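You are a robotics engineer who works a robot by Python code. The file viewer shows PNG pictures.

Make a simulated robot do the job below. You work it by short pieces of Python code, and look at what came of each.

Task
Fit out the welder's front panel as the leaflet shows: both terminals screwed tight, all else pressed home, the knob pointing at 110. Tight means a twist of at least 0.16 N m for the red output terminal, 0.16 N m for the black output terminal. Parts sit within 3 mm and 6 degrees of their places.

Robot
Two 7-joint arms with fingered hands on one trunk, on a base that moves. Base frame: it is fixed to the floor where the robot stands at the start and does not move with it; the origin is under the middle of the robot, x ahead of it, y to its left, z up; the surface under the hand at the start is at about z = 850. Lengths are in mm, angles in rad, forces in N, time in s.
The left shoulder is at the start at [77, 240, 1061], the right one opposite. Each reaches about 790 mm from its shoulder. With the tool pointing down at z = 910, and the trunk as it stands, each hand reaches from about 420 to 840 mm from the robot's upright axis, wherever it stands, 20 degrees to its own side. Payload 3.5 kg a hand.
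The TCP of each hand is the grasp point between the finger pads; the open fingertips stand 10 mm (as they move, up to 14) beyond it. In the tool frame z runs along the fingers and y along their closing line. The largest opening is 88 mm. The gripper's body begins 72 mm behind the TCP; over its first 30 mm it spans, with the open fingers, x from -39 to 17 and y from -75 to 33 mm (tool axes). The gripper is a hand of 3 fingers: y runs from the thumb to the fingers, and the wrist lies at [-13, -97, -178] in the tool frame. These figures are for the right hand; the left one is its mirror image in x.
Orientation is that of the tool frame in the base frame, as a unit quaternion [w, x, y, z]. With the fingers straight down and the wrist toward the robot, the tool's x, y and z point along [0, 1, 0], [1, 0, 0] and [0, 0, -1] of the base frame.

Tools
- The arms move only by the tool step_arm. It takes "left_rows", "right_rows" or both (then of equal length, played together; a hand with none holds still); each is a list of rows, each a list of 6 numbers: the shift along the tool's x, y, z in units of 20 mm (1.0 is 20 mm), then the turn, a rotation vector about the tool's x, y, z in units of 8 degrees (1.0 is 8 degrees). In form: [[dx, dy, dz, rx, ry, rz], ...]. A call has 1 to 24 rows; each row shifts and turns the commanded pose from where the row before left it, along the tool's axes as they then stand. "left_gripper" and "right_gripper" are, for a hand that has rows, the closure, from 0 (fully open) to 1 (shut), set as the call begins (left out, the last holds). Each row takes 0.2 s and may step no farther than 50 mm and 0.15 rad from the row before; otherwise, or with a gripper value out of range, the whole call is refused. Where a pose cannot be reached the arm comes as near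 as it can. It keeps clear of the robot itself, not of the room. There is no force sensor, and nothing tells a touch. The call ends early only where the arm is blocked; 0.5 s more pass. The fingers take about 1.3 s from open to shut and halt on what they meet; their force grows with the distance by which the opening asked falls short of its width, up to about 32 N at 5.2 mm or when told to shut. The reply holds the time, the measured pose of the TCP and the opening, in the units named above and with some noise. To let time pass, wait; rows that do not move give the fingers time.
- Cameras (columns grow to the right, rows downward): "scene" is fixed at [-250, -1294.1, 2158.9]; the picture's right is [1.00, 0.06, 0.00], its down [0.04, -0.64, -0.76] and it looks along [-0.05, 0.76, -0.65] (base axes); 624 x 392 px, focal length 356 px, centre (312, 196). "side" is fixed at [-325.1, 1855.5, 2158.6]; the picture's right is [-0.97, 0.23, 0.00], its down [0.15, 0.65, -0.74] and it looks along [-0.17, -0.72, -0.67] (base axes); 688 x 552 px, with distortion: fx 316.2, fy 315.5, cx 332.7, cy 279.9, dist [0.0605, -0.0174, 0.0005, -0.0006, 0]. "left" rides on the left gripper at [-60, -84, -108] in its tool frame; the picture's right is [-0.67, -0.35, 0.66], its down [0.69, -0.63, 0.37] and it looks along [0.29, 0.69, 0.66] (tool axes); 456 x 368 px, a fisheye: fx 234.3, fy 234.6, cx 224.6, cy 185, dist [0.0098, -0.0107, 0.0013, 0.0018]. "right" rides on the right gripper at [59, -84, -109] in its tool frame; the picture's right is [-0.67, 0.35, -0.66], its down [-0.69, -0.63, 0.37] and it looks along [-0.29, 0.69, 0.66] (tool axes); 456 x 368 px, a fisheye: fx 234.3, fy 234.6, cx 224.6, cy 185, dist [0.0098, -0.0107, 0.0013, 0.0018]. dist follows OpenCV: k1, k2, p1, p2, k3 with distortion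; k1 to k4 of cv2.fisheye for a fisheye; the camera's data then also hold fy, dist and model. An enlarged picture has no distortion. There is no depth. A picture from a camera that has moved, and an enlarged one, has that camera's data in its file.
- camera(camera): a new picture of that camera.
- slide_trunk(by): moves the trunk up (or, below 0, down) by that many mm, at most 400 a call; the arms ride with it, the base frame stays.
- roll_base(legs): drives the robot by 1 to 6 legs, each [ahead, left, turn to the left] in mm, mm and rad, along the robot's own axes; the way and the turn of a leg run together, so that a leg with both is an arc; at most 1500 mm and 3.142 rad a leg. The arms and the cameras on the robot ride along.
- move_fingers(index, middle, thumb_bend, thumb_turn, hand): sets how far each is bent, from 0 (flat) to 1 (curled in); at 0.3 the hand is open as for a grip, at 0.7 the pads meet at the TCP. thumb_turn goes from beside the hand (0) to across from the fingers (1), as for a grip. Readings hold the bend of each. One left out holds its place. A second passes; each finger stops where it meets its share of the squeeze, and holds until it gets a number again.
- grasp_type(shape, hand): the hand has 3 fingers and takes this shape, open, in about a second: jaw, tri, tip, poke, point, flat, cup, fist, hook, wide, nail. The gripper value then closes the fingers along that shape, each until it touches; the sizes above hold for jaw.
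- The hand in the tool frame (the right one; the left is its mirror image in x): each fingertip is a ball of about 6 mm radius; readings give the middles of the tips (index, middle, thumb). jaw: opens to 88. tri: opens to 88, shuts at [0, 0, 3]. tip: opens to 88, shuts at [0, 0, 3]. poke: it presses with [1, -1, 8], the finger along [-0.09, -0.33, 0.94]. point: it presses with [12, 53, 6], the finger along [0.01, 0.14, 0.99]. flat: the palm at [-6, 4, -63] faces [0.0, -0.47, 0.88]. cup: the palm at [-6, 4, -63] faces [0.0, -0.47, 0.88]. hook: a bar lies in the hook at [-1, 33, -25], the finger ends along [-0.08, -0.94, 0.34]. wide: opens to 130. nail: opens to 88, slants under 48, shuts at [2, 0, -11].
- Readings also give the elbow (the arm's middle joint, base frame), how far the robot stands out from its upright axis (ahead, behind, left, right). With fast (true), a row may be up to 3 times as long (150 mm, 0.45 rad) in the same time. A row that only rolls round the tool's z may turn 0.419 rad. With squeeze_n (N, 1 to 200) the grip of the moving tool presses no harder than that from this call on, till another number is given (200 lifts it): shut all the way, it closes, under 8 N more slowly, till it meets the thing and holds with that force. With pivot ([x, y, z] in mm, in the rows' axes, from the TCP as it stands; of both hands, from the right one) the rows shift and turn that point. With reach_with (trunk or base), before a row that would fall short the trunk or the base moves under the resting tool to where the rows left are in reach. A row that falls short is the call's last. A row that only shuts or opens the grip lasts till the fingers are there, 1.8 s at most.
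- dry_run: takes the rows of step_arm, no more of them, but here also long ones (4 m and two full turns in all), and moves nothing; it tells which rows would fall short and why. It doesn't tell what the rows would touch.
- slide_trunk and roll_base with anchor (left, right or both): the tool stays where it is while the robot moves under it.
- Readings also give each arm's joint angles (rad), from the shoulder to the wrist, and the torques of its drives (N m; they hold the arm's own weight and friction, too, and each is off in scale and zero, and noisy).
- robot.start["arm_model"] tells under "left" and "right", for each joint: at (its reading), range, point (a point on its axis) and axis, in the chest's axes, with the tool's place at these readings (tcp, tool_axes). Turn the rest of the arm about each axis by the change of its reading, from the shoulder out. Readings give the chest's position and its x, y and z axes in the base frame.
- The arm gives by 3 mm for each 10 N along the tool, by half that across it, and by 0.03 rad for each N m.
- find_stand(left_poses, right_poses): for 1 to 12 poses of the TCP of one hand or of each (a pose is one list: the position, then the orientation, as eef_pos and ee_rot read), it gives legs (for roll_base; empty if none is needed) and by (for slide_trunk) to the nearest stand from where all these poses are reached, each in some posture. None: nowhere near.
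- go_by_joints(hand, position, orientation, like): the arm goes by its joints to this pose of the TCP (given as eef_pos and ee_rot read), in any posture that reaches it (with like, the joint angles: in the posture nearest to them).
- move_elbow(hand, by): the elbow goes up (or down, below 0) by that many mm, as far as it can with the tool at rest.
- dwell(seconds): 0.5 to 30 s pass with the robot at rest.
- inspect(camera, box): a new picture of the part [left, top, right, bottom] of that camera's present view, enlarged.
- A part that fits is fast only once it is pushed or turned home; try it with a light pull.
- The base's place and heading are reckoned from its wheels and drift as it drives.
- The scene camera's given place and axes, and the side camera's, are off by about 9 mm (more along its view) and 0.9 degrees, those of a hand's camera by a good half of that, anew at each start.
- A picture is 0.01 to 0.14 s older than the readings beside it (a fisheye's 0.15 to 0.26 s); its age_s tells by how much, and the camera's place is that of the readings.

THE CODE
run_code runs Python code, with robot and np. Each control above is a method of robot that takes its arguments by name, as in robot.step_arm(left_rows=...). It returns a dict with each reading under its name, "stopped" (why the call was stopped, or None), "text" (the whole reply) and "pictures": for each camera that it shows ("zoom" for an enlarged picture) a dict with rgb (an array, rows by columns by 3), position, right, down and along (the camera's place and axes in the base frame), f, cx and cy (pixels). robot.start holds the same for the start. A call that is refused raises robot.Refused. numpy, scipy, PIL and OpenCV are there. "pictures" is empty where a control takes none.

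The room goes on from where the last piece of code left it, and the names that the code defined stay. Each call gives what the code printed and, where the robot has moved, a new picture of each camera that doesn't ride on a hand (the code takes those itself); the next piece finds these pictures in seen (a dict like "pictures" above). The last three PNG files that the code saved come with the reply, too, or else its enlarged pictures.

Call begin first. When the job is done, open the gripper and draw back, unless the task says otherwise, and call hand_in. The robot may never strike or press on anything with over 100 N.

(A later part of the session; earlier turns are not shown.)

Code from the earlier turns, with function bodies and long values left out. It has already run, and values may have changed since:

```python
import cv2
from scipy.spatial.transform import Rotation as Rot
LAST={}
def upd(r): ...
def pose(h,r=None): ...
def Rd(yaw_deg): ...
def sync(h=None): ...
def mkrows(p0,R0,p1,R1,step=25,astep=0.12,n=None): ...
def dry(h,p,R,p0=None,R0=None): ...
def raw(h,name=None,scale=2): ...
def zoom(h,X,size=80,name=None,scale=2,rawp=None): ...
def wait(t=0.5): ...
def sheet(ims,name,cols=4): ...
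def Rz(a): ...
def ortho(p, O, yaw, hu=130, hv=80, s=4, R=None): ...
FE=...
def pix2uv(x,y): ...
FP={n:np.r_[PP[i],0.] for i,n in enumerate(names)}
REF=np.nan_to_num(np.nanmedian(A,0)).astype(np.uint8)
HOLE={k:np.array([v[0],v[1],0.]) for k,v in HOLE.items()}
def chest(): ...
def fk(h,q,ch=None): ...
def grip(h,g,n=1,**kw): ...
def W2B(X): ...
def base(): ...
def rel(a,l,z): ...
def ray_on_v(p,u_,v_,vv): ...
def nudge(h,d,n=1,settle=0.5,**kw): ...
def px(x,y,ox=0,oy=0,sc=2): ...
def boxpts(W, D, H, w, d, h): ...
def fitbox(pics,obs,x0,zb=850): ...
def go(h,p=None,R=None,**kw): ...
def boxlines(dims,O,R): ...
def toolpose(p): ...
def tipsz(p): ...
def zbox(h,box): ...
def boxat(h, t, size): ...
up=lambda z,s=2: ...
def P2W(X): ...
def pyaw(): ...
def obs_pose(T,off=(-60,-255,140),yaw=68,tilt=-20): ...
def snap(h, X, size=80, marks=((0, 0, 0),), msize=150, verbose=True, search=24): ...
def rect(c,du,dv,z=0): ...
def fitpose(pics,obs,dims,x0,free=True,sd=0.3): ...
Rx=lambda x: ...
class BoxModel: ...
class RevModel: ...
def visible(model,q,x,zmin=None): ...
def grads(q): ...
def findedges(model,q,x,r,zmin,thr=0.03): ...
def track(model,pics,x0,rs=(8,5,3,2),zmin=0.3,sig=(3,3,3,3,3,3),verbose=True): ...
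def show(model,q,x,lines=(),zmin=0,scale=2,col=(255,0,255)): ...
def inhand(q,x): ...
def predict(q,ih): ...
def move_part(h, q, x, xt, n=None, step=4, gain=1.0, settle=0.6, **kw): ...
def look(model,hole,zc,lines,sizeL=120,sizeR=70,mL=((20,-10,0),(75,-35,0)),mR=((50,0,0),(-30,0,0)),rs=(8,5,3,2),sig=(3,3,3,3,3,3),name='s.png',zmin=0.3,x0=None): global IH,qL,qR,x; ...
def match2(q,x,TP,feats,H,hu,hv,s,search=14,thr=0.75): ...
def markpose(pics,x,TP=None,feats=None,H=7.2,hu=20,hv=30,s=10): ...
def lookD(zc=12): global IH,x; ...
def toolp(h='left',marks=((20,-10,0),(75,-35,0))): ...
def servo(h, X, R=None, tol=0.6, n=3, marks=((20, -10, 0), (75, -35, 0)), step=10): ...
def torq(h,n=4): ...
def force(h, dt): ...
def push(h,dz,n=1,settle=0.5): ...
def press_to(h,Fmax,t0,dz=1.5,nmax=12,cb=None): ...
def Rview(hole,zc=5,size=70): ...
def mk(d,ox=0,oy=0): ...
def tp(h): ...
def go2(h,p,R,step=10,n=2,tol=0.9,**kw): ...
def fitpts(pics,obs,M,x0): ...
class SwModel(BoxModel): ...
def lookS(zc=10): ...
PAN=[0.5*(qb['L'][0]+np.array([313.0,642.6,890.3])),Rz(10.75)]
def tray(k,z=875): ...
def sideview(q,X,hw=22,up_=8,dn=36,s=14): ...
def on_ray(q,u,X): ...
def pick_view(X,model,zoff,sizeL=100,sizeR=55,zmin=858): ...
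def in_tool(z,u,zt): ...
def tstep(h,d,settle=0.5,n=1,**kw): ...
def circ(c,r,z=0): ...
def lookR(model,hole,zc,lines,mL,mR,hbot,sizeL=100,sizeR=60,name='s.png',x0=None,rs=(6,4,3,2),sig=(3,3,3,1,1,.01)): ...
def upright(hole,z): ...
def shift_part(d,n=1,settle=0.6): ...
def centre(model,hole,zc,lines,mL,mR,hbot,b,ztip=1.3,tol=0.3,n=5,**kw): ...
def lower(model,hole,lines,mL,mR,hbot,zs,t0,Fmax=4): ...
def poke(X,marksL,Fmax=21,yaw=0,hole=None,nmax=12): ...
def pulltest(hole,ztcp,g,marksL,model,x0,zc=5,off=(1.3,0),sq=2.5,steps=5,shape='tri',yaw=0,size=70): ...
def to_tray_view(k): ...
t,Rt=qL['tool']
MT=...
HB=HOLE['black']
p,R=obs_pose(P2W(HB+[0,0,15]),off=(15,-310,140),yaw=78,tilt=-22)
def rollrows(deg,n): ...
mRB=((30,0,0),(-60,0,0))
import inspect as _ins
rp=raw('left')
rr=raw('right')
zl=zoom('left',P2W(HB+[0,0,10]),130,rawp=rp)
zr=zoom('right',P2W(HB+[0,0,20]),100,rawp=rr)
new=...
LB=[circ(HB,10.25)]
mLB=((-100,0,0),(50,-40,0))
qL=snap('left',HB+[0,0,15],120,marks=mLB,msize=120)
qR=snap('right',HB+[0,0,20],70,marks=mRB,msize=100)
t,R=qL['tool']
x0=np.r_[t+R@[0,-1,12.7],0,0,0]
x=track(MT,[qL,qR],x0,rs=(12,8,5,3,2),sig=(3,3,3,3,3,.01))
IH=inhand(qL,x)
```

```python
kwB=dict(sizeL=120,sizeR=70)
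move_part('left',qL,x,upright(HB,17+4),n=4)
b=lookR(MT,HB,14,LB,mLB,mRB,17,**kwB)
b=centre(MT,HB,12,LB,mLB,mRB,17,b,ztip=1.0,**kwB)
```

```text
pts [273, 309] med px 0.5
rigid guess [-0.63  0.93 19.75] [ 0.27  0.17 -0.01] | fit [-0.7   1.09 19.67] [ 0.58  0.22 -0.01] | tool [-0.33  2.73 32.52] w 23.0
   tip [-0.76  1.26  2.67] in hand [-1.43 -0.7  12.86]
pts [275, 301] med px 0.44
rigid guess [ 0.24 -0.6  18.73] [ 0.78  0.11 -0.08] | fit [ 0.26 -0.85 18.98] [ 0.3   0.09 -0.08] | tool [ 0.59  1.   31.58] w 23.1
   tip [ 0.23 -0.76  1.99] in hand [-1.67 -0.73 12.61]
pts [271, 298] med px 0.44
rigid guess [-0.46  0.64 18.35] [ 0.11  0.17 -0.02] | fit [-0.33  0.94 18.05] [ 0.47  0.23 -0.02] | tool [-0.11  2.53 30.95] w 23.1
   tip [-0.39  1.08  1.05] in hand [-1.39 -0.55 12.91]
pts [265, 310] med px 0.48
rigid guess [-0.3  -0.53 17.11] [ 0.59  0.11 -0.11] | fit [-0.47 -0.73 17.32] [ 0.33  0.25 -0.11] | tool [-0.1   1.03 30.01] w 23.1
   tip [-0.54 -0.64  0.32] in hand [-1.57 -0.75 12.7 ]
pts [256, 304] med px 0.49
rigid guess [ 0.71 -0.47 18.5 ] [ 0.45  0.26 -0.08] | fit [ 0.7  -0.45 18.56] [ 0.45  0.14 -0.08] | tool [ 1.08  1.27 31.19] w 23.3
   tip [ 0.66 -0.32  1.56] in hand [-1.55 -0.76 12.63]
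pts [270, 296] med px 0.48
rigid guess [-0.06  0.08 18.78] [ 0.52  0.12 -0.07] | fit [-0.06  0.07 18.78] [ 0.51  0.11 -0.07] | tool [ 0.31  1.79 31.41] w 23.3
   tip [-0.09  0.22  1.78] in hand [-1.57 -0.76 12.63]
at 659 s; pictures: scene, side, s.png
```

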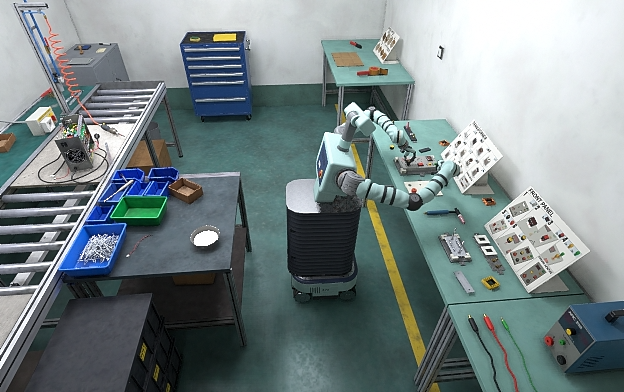

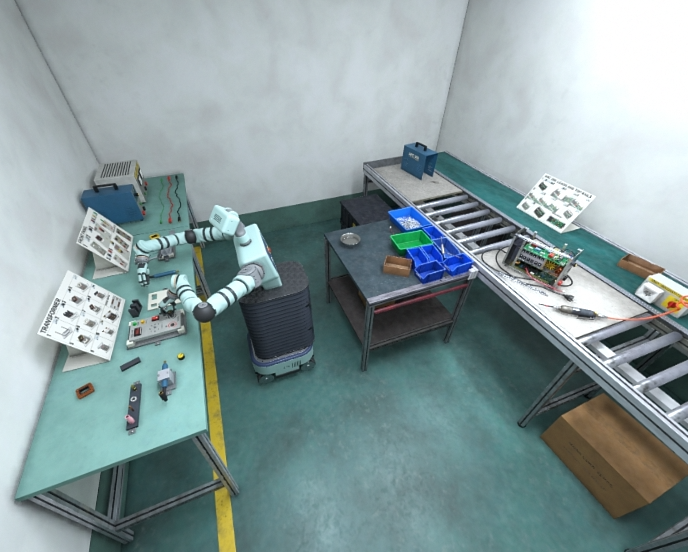

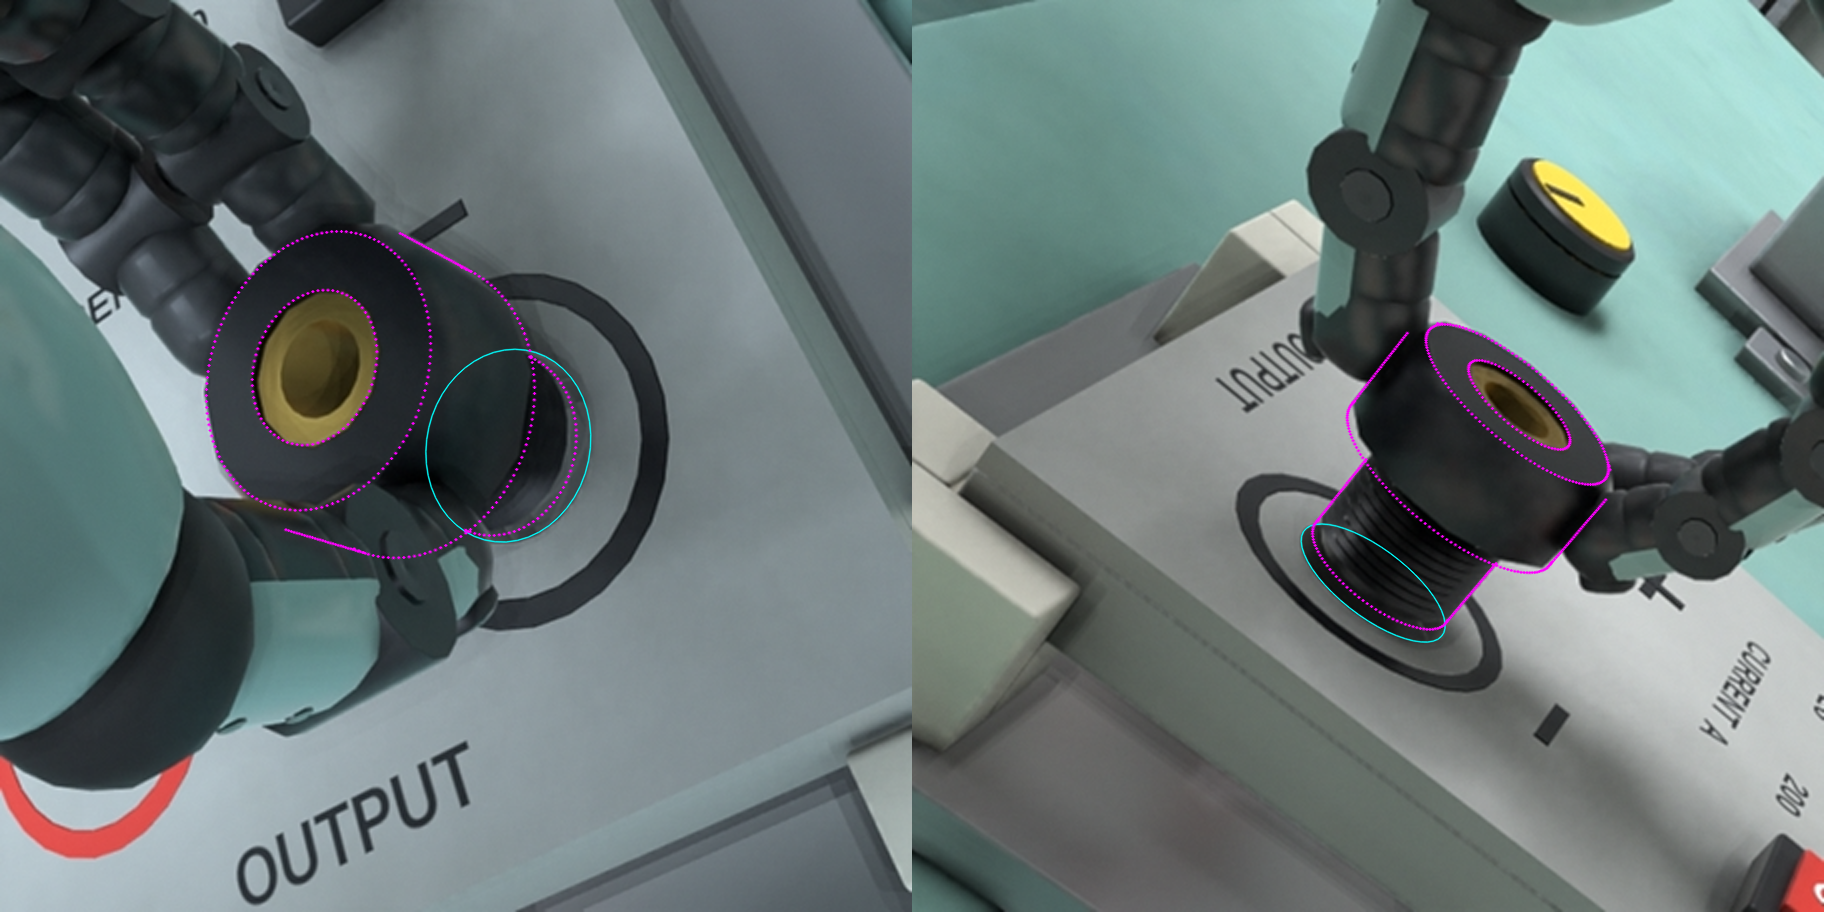

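```python
def wrench(h,dt,at=None):
    p,R,pts,axs=fk(h,LAST[h+'_joint angles'])
    if at is not None: p=p+R@np.array(at,float)
    J=np.hstack([np.cross(axs,p-pts)/1000,axs]); w=1/np.array([.4,.4,.25,.25,.08,.08,.06])
    return np.linalg.lstsq(J*w[:,None],dt*w,rcond=None)[0]
t0=torq('left',4); print(t0, LAST['left_joint angles'])
for z in (16,14,12,10):
    d=HB+[0,0,z]-x[:3]; d[:2]*=0.6; shift_part(d,n=3); dt=torq('left',2)-t0; F=force('left',dt); print('F',F,'W',wrench('left',dt))
    lookR(MT,HB,10,LB,mLB,mRB,17,**kwB)
    if -F[2]>3: break
```

```text
[10.63  3.99  6.06 -0.51 -0.47 -0.11 -0.06] [1.639, 1.215, -1.248, 2.14, 1.564, -1.758, 2.084]
F [-0.22 -0.15  0.37] W [-0.9   0.28  0.21 -0.08 -0.16 -0.06]
pts [242, 275] med px 0.46
rigid guess [ 0.43 -0.15 14.85] [ 0.37  0.16 -0.09] | fit [ 0.38 -0.34 14.81] [-1.41  0.51 -0.09] | tool [ 0.81  1.6  27.47] w 22.7
   tip [ 0.22 -0.76 -2.19] in hand [-1.74 -0.84 12.67]
F [-0.32 -0.02  0.26] W [-0.97  0.15  0.09 -0.03 -0.15 -0.01]
pts [245, 282] med px 0.45
rigid guess [-0.26  0.5  14.53] [-1.64  0.59 -0.04] | fit [-0.12  0.56 14.23] [-1.91  0.5  -0.04] | tool [ 0.19  2.49 27.18] w 22.7
   tip [-0.27 -0.01 -2.76] in hand [-1.71 -0.7  12.97]
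F [-0.49 -0.29  0.4 ] W [-0.98 -0.16  0.31 -0.02 -0.11  0.01]
pts [243, 278] med px 0.42
rigid guess [-0.72 -0.92 12.31] [-1.88  0.59  0.04] | fit [-0.72 -0.61 12.21] [0.23 0.12 0.04] | tool [-0.4   1.01 25.26] w 22.5
   tip [-0.76 -0.54 -4.79] in hand [-1.4  -0.65 13.06]
F [ 0.03 -0.44  0.25] W [-0.35 -0.48  0.15  0.01 -0.09  0.02]
pts [230, 262] med px 0.42
rigid guess [ 0.49 -0.41 10.57] [ 0.4   0.08 -0.04] | fit [ 0.19 -0.93 10.78] [ 0.92  0.54 -0.04] | tool [ 0.81  1.17 23.62] w 22.5
   tip [ 0.03 -0.65 -6.22] in hand [-1.86 -1.03 12.85]
at 671 s; pictures: scene, side, s.png
```

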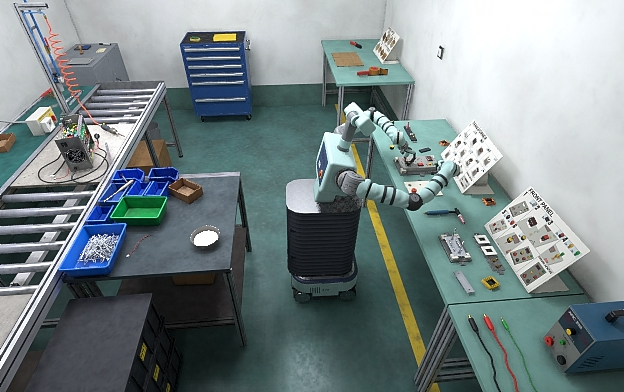

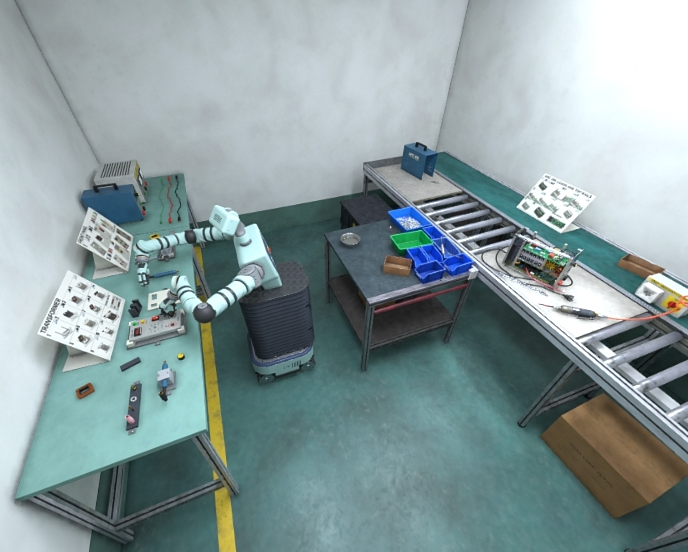

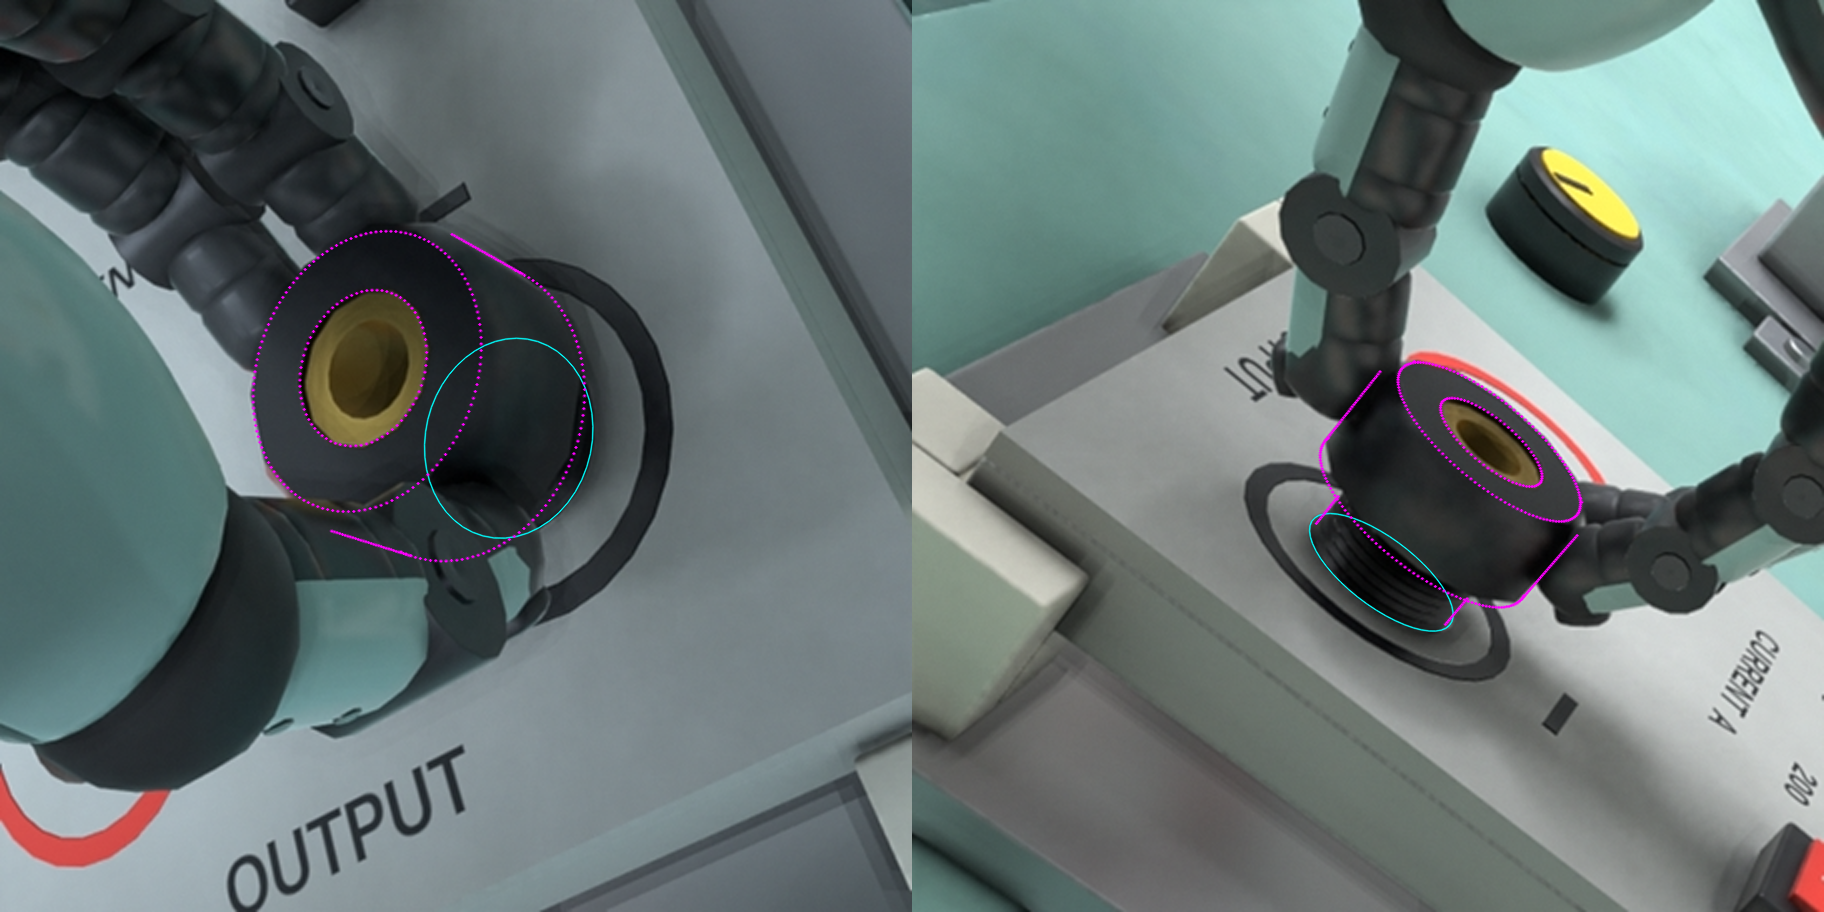

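```python
for z in (9,7,5,3,1.5,0):
    d=HB+[0,0,z]-x[:3]; d[:2]*=0.4; d[2]=max(d[2],-2.2); shift_part(d,n=3); dt=torq('left',2)-t0; F=force('left',dt); print('F',F,'W',wrench('left',dt))
    lookR(MT,HB,10,LB,mLB,mRB,17,**kwB)
    if -F[2]>2: break
```

```text
F [-0.15 -0.04  0.25] W [-0.91  0.18  0.06 -0.04 -0.18 -0.02]
pts [236, 243] med px 0.45
rigid guess [ 0.41 -0.29  9.49] [ 0.73  0.58 -0.  ] | fit [0.67 0.11 9.07] [ 0.03  0.58 -0.  ] | tool [ 1.04  1.84 22.32] w 22.1
   tip [ 0.5   0.12 -7.93] in hand [-1.5  -0.71 13.27]
F [-0.21  0.05  0.16] W [-0.57  0.22  0.09 -0.03 -0.08 -0.01]
pts [260, 249] med px 0.49
rigid guess [0.03 0.09 7.33] [ 0.13  0.53 -0.04] | fit [-0.08 -0.1   7.59] [-0.19  0.54 -0.04] | tool [ 0.39  1.8  20.59] w 22.1
   tip [-0.24 -0.16 -9.41] in hand [-1.67 -0.85 13.02]
F [-0.65 -0.64  0.4 ] W [-1.48 -0.09  0.23 -0.11 -0.19 -0.07]
pts [254, 222] med px 0.37
rigid guess [-0.23 -0.45  5.17] [-0.06  0.5  -0.05] | fit [-0.2  -0.16  5.14] [ 1.6   0.02 -0.05] | tool [ 0.23  1.42 18.18] w 21.8
   tip [ -0.2    0.31 -11.85] in hand [-1.39 -0.76 13.05]
F [-0.47 -1.37 -1.37] W [-1.3  -0.69 -1.5  -0.13 -0.19 -0.08]
pts [230, 244] med px 0.52
rigid guess [0.03 0.45 3.1 ] [ 1.73 -0.17 -0.08] | fit [-0.3  -0.24  3.7 ] [-0.16 -0.06 -0.08] | tool [ 0.41  2.   16.14] w 21.1
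   tip [ -0.28  -0.29 -13.3 ] in hand [-2.02 -1.2  12.44]
F [-0.22 -1.77 -5.92] W [-1.01 -1.23 -6.03 -0.1  -0.17 -0.05]
pts [231, 244] med px 0.51
rigid guess [-0.01 -0.27  2.91] [-0.17 -0.1  -0.06] | fit [-0.24 -0.2   3.65] [-0.15 -0.04 -0.06] | tool [ 0.69  1.98 15.35] w 21.1
   tip [ -0.22  -0.24 -13.35] in hand [-1.91 -1.4  11.71]
at 683 s; pictures: scene, side, s.png
```

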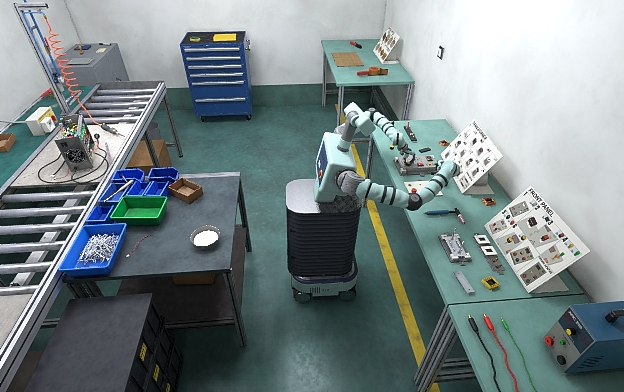

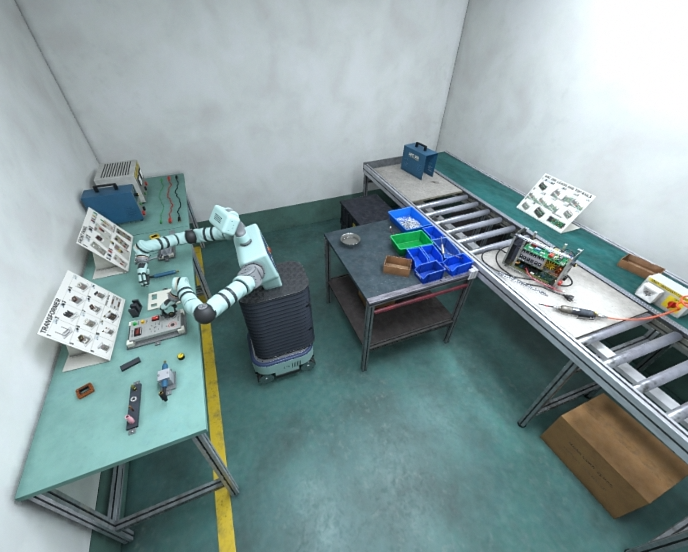

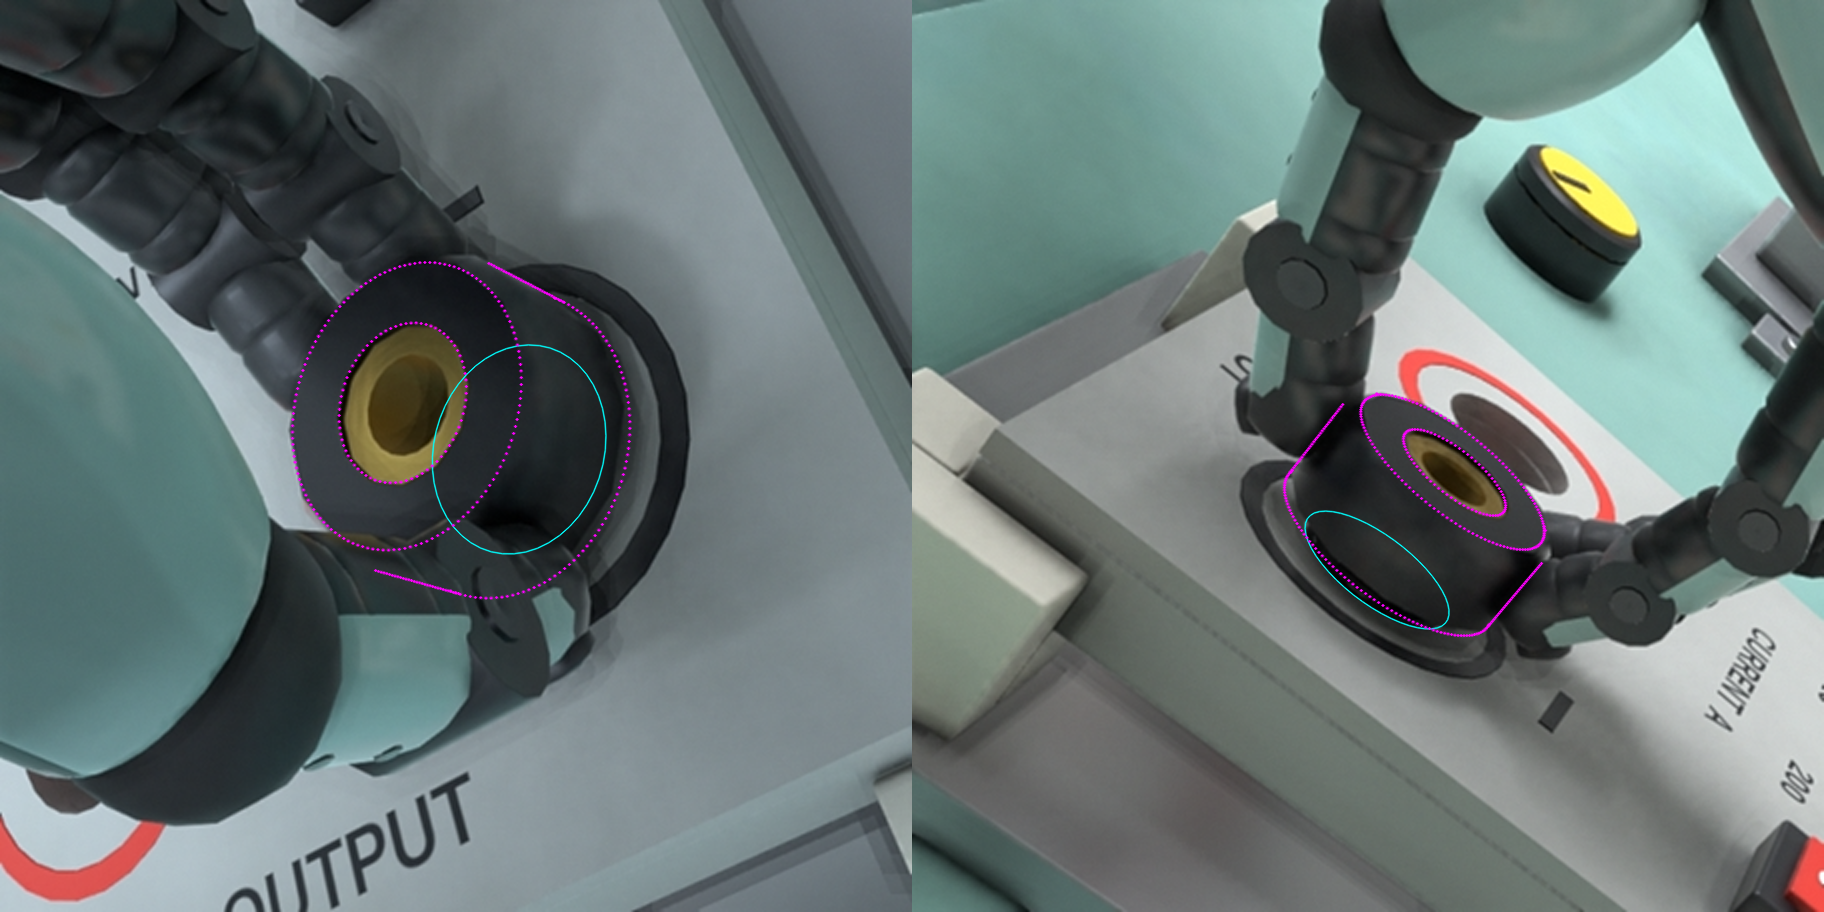

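```python
def roll(h,deg,piv=(0,0,0),n=None,dz=0,settle=0.5):
    n=n or max(1,int(np.ceil(abs(deg)/6)))
    rows=[[0,0,dz/20/n,0,0,deg/8/n]]*n
    r=upd(robot.step_arm(**{h+'_rows':rows},pivot=[float(v) for v in piv]))
    if r['stopped']: print('STOPPED',r['stopped'])
    if settle: wait(settle)
    sync(h); return r
def seeT(hole,lines,x0,name='s.png',size=60,model=None):
    global qR,x
    model=model or MT
    qR=snap('right',hole+[0,0,8],size,marks=mRB,msize=100,verbose=False)
    x=track(model,[qR],x0,rs=(6,4,3,2),sig=(.1,.1,3,.1,.1,.01),verbose=False)
    print('   z',round(x[2],2),'xy',x[:2]-hole[:2],'panel',qR['L'][0],np.degrees(Rot.from_matrix(qR['L'][1]).as_rotvec()))
    return show(model,qR,x,lines,scale=1)
xB=x.copy(); ims=[seeT(HB,LB,xB)]
piv=(-1.9,-1.3,0)
for i in range(4):
    roll('left',25,piv); print(LAST['left_joint torques'],LAST['left_joint angles'],LAST['left_width'],rel('left') if False else '')
    ims.append(seeT(HB,LB,np.r_[xB[:2],x[2],0,0,0]))
ims.append(zoom('left',P2W(HB+[0,0,10]),130)['rgb'])
sheet(ims,'s.png',3)
```

```text
z 3.79 xy [ 0.14 -0.23] panel [313.92 641.57 889.55] [ 0.   -0.15 10.71]
[7.46, 3.12, 3.77, 0.86, 0.53, 0.39, -0.07] [1.477, 1.299, -1.145, 2.129, 1.44, -1.361, 1.452] 23.4 
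   z 3.74 xy [ 0.12 -0.22] panel [313.99 641.6  889.59] [ 0.07 -0.19 10.67]
[8.08, 3.7, 4.47, 1.47, 0.63, 0.32, -0.01] [1.398, 1.34, -1.068, 2.032, 1.649, -1.082, 0.714] 23.4 
   z 0.25 xy [-0.19  6.94] panel [313.7  641.3  889.69] [-0.01 -0.05 10.67]
[8.99, 5.05, 4.96, 1.31, 0.52, 0.02, 0.01] [1.347, 1.29, -0.99, 1.862, 2.058, -1.122, 0.014] 23.3 
   z 0.58 xy [ 0.94 -0.2 ] panel [313.62 641.29 889.73] [ 0.01 -0.06 10.65]
[9.88, 4.99, 4.89, 1.76, 0.68, -0.06, 0.02] [1.349, 1.173, -0.935, 1.662, 2.396, -1.422, -0.443] 23.3 
   z -1.53 xy [ 0.03 -0.19] panel [313.79 640.96 889.77] [-0.03 -0.05 10.68]
at 691 s; pictures: scene, side, s.png
```

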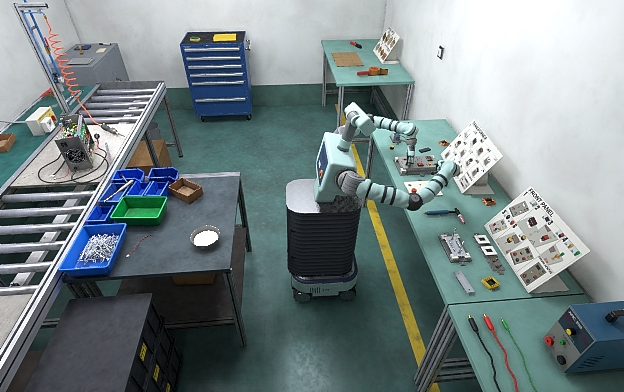

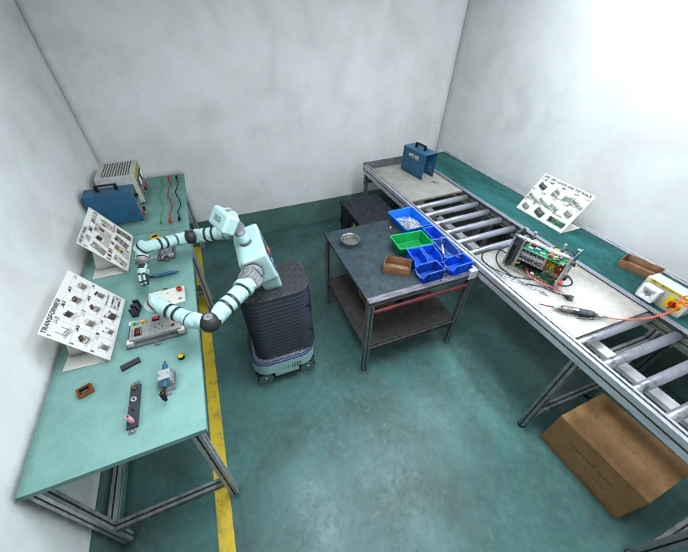

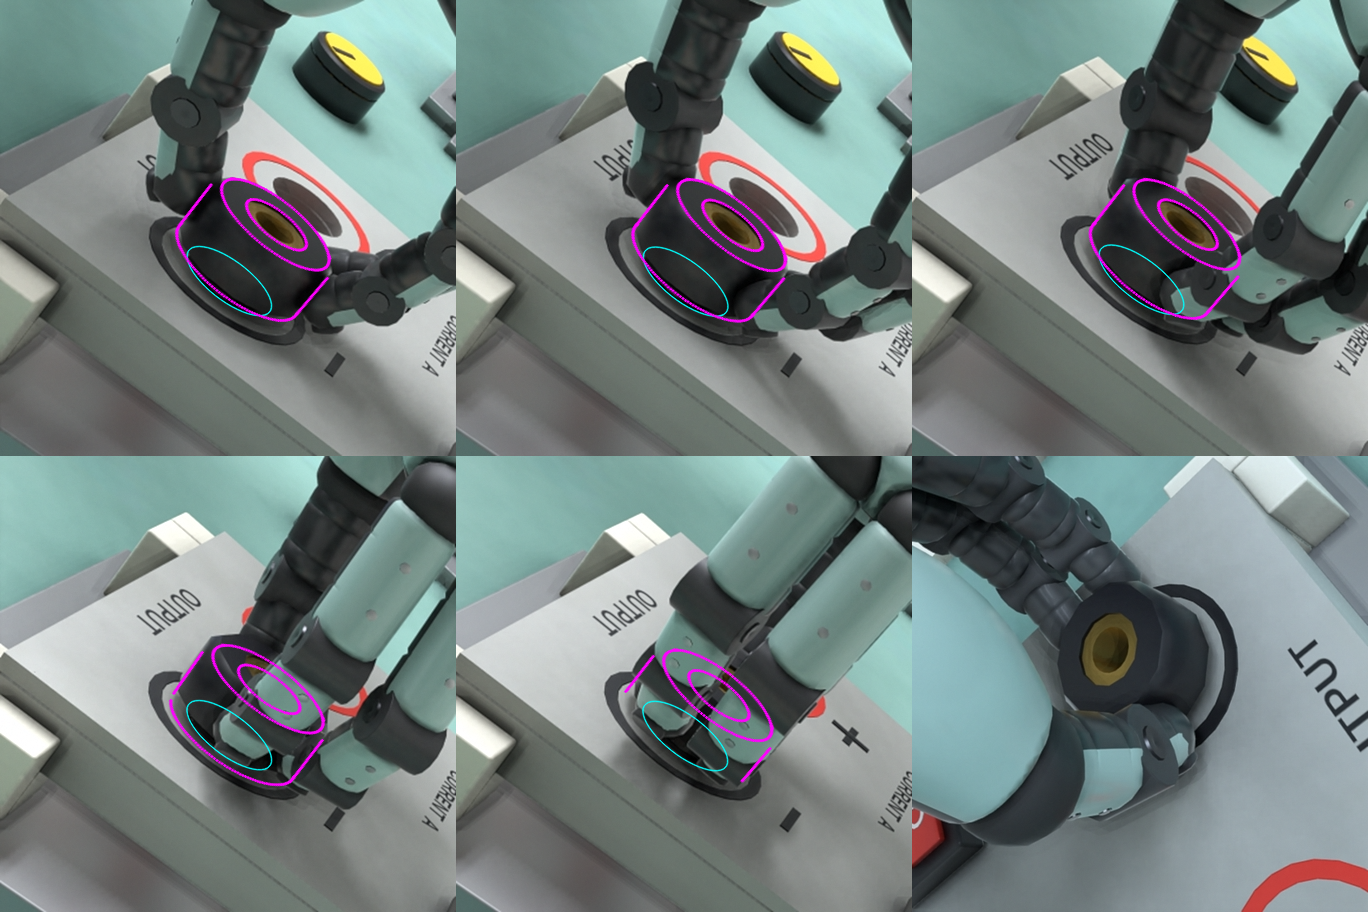

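```python
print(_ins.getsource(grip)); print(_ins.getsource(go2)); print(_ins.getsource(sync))
tstep('left',[0,0,-1.5],n=1,settle=0.5)
grip('left',0.5); print(LAST['left_width'])
roll('left',-100,piv,n=8)
x=np.r_[xB[:2],3.3,0,0,0]
lookR(MT,HB,10,LB,mLB,mRB,17,x0=x,**kwB)
print({k:v for k,v in LAST.items() if k.startswith('left')})
```

```text
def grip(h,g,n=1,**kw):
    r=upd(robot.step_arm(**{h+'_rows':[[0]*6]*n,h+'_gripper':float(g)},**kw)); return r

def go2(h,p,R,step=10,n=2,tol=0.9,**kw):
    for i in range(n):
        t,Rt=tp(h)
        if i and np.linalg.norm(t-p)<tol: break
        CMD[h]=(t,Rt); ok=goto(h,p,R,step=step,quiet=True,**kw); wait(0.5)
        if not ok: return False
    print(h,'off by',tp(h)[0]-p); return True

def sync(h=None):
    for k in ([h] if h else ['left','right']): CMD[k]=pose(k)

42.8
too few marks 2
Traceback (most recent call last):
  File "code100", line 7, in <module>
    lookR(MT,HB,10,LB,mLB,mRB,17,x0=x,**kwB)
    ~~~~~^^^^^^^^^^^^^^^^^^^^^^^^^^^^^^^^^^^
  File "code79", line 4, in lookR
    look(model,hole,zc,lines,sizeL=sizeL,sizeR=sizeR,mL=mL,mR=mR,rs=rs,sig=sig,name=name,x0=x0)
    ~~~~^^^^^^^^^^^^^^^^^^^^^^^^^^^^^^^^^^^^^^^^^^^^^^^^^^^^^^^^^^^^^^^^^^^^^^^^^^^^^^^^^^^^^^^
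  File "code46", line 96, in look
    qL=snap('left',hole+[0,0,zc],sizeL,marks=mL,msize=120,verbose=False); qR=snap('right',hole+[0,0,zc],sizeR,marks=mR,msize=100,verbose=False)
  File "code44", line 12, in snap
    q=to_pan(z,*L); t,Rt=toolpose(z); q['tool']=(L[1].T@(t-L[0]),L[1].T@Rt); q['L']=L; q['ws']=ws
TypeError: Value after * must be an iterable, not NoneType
at 696 s; pictures: scene, side, 2034_zoom.png, 2035_zoom.png, 2036_zoom.png
```

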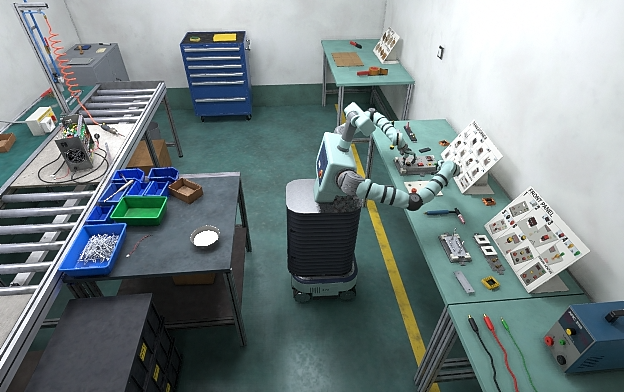

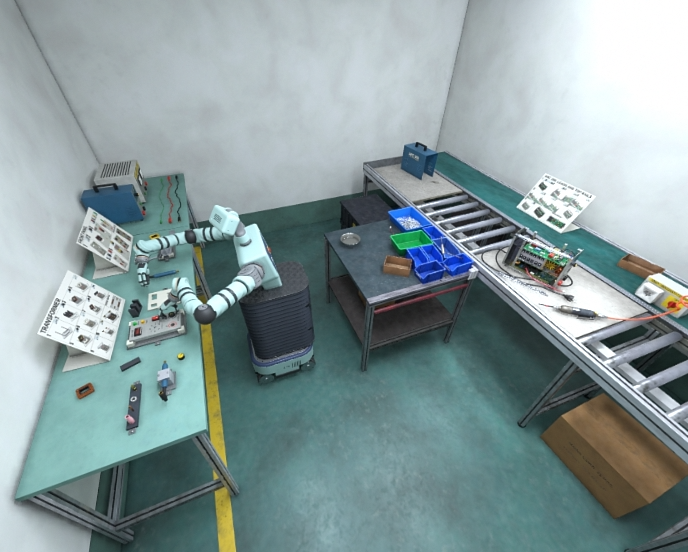

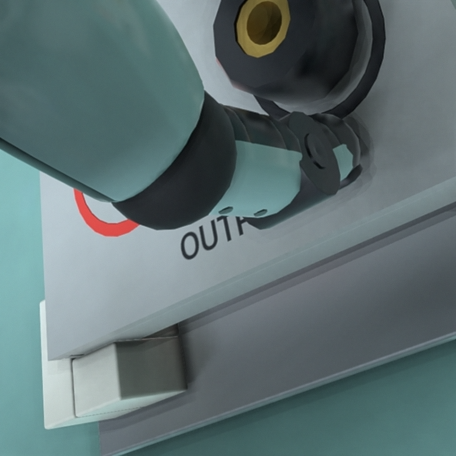

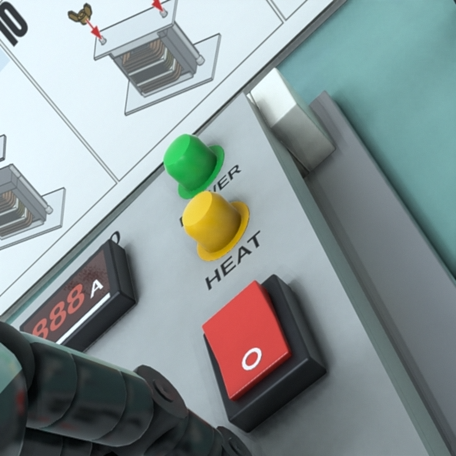

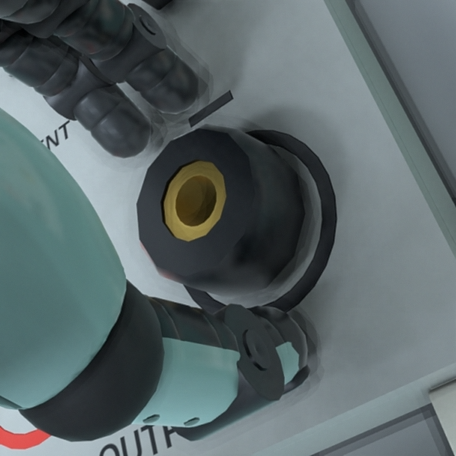

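```python
PL=(np.array([312.9,642.4,890.4]),Rz(10.75))
def tpan(h='left'):
    t,R=tp(h); return PL[1].T@(t-PL[0]),PL[1].T@R
im=seeT(HB,LB,np.r_[xB[:2],3.3,0,0,0],size=50)
t,R=tpan(); print(t-HB, np.degrees(Rot.from_matrix(R@Rd(0).T).as_rotvec()), R.T@(HB+[0,0,x[2]]-t))
print({k:v for k,v in LAST.items() if k.startswith('left')})
sheet([show(MT,qR,x,LB),up(qR,2) if False else cv2.resize(qR['rgb'],None,fx=2,fy=2,interpolation=cv2.INTER_CUBIC)],'s.png',2)
```

```text
   z 3.35 xy [ 0.02 -0.19] panel [313.92 640.87 889.65] [ 0.01 -0.16 10.68]
[ 0.88  2.51 13.96] [-0.79 -0.66  9.93] [-2.16 -1.41 10.64]
{'left_eef_pos': [241.7, 598.2, 903.5], 'left_ee_rot': [0.009, 0.569, 0.823, 0.0], 'left_width': 43.4, 'left_shape': 'tri', 'left_bend': [0.51, 0.5, 0.51, 1.0], 'left_fingertips': [[-7.0, 27.8, 3.0], [7.5, 27.7, 3.1], [0.4, -29.2, 1.6]], 'left_joint angles': [1.592, 1.204, -1.251, 2.143, 1.497, -1.737, 2.094], 'left_joint torques': [10.51, 3.96, 6.0, -0.2, -0.44, -0.06, -0.08], 'left_elbow': [-9.0, 820.5, 1102.6]}
at 696 s; pictures: s.png
```

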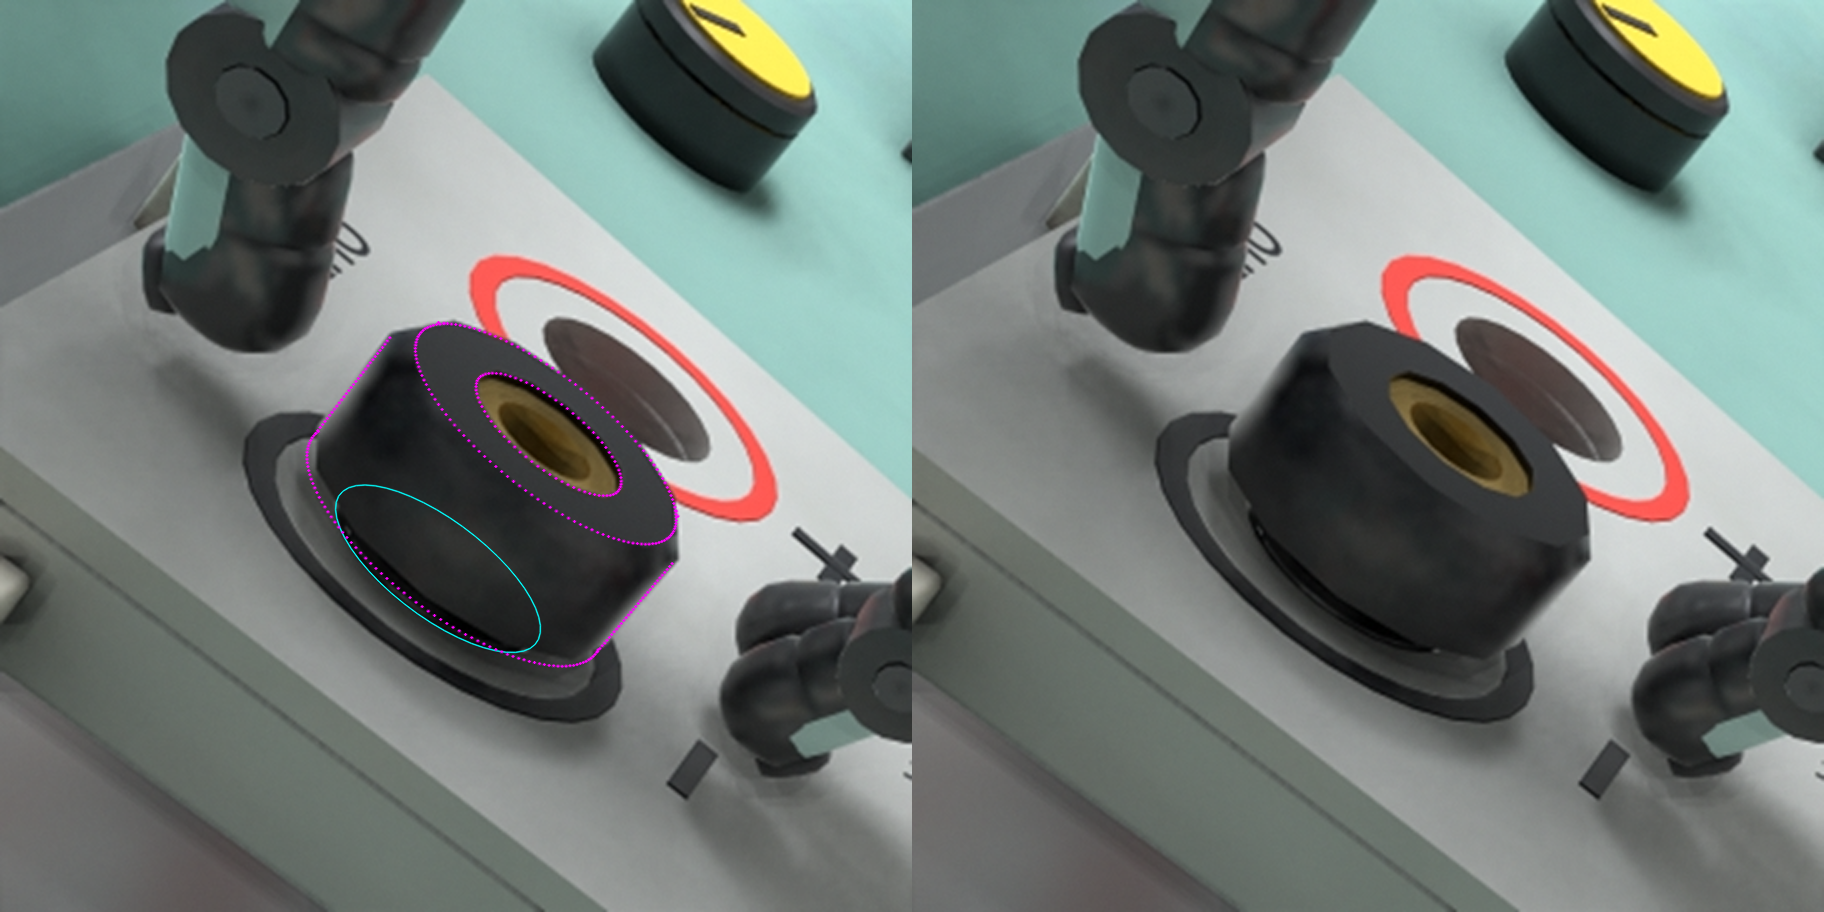

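```python
GD=[]
def logfree(n=2):
    for i in range(n):
        wait(0.5); GD.append((np.array(LAST['left_joint angles']),np.array(LAST['left_joint torques']),chest()))
PIV=np.array([-0.8,-1.0,0])
def at_term(hole,yaw,z,tol=0.7):
    R=Rd(yaw); X=hole+[0,0,z]-R@PIV
    for i in range(3):
        t,Rt=tpan(); ea=np.degrees(np.linalg.norm(Rot.from_matrix(R@Rt.T).as_rotvec()))
        if np.linalg.norm(X-t)<tol and ea<1.0: break
        upd(robot.step_arm(left_rows=mkrows(t,Rt,X,R,step=5,astep=0.12))); wait(0.5)
    sync('left'); t,Rt=tpan(); print('at',(t+Rt@PIV-hole).round(2),np.degrees(Rot.from_matrix(Rt@R.T).as_rotvec()).round(2))
tstep('left',[0,0,-2],n=1,settle=0.3+0.2)
roll('left',-30,PIV); at_term(HB,40,15); logfree()
for i in range(7):
    roll('left',20,PIV,settle=0); logfree(); t,Rt=tpan(); print((t+Rt@PIV-HB).round(1),LAST['left_joint angles'],LAST['left_joint torques'])
sheet([zoom('right',P2W(HB+[0,0,8]),100)['rgb'],zoom('left',P2W(HB+[0,0,8]),160)['rgb']],'s.png',2)
for i in range(7):
    roll('left',-20,PIV,settle=0); logfree(); t,Rt=tpan(); print((t+Rt@PIV-HB).round(1),LAST['left_joint angles'],LAST['left_joint torques'])
```

```text
at [-0.76 -0.24 13.94] [ 0.1  -0.06  0.1 ]
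[-1.2 -1.2 14.1] [1.665, 1.145, -1.314, 2.108, 1.614, -1.897, 2.339] [10.93, 3.89, 5.92, -0.26, -0.45, -0.18, -0.04]
[ 0.4 -1.5 13.8] [1.541, 1.234, -1.192, 2.135, 1.475, -1.604, 1.833] [10.45, 4.36, 5.96, -0.2, -0.41, -0.02, -0.05]
[-0.6 -1.6 14.2] [1.45, 1.3, -1.108, 2.11, 1.478, -1.321, 1.312] [10.0, 5.09, 6.11, -0.11, -0.32, 0.13, -0.07]
[-1.2 -0.9 15.5] [1.393, 1.326, -1.047, 2.019, 1.677, -1.131, 0.721] [10.02, 5.37, 6.19, -0.1, -0.14, 0.3, -0.06]
[-0.7 -1.3 14.6] [1.344, 1.293, -0.983, 1.894, 1.977, -1.129, 0.161] [10.5, 5.84, 6.37, 0.1, 0.03, 0.36, -0.06]
[-0.  -1.5 14.1] [1.33, 1.208, -0.925, 1.73, 2.279, -1.326, -0.271] [11.21, 6.06, 6.39, 0.33, 0.19, 0.33, -0.05]
[-1.1 -0.3 13.6] [1.361, 1.108, -0.915, 1.571, 2.501, -1.6, -0.543] [11.86, 5.89, 6.29, 0.58, 0.26, 0.27, -0.05]
[-1.1 -1.6 14.3] [1.353, 1.216, -0.949, 1.735, 2.288, -1.319, -0.271] [11.12, 5.81, 6.34, 0.36, 0.19, 0.32, -0.03]
[-0.3 -1.4 15.3] [1.367, 1.297, -1.0, 1.888, 1.991, -1.127, 0.155] [10.37, 5.81, 6.36, 0.1, 0.04, 0.36, -0.05]
[-0.3 -0.9 14.3] [1.407, 1.333, -1.065, 2.019, 1.677, -1.108, 0.714] [9.98, 5.39, 6.23, -0.08, -0.14, 0.3, -0.05]
[ 0.1 -2.3 13. ] [1.468, 1.307, -1.124, 2.11, 1.478, -1.307, 1.311] [9.89, 4.83, 6.09, -0.16, -0.31, 0.15, -0.04]
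[ 0.1 -0.9 14.8] [1.553, 1.243, -1.201, 2.138, 1.48, -1.595, 1.829] [10.34, 4.55, 6.04, -0.43, -0.4, -0.02, -0.04]
[-0.1 -0.7 14.2] [1.674, 1.147, -1.319, 2.107, 1.616, -1.897, 2.34] [10.96, 4.03, 6.02, -0.28, -0.43, -0.17, -0.06]
[ 1.  -0.7 13.1] [1.812, 1.051, -1.464, 2.016, 1.843, -2.093, 2.782] [11.5, 3.7, 5.86, -0.66, -0.42, -0.27, -0.05]
at 733 s; pictures: scene, side, s.png
```

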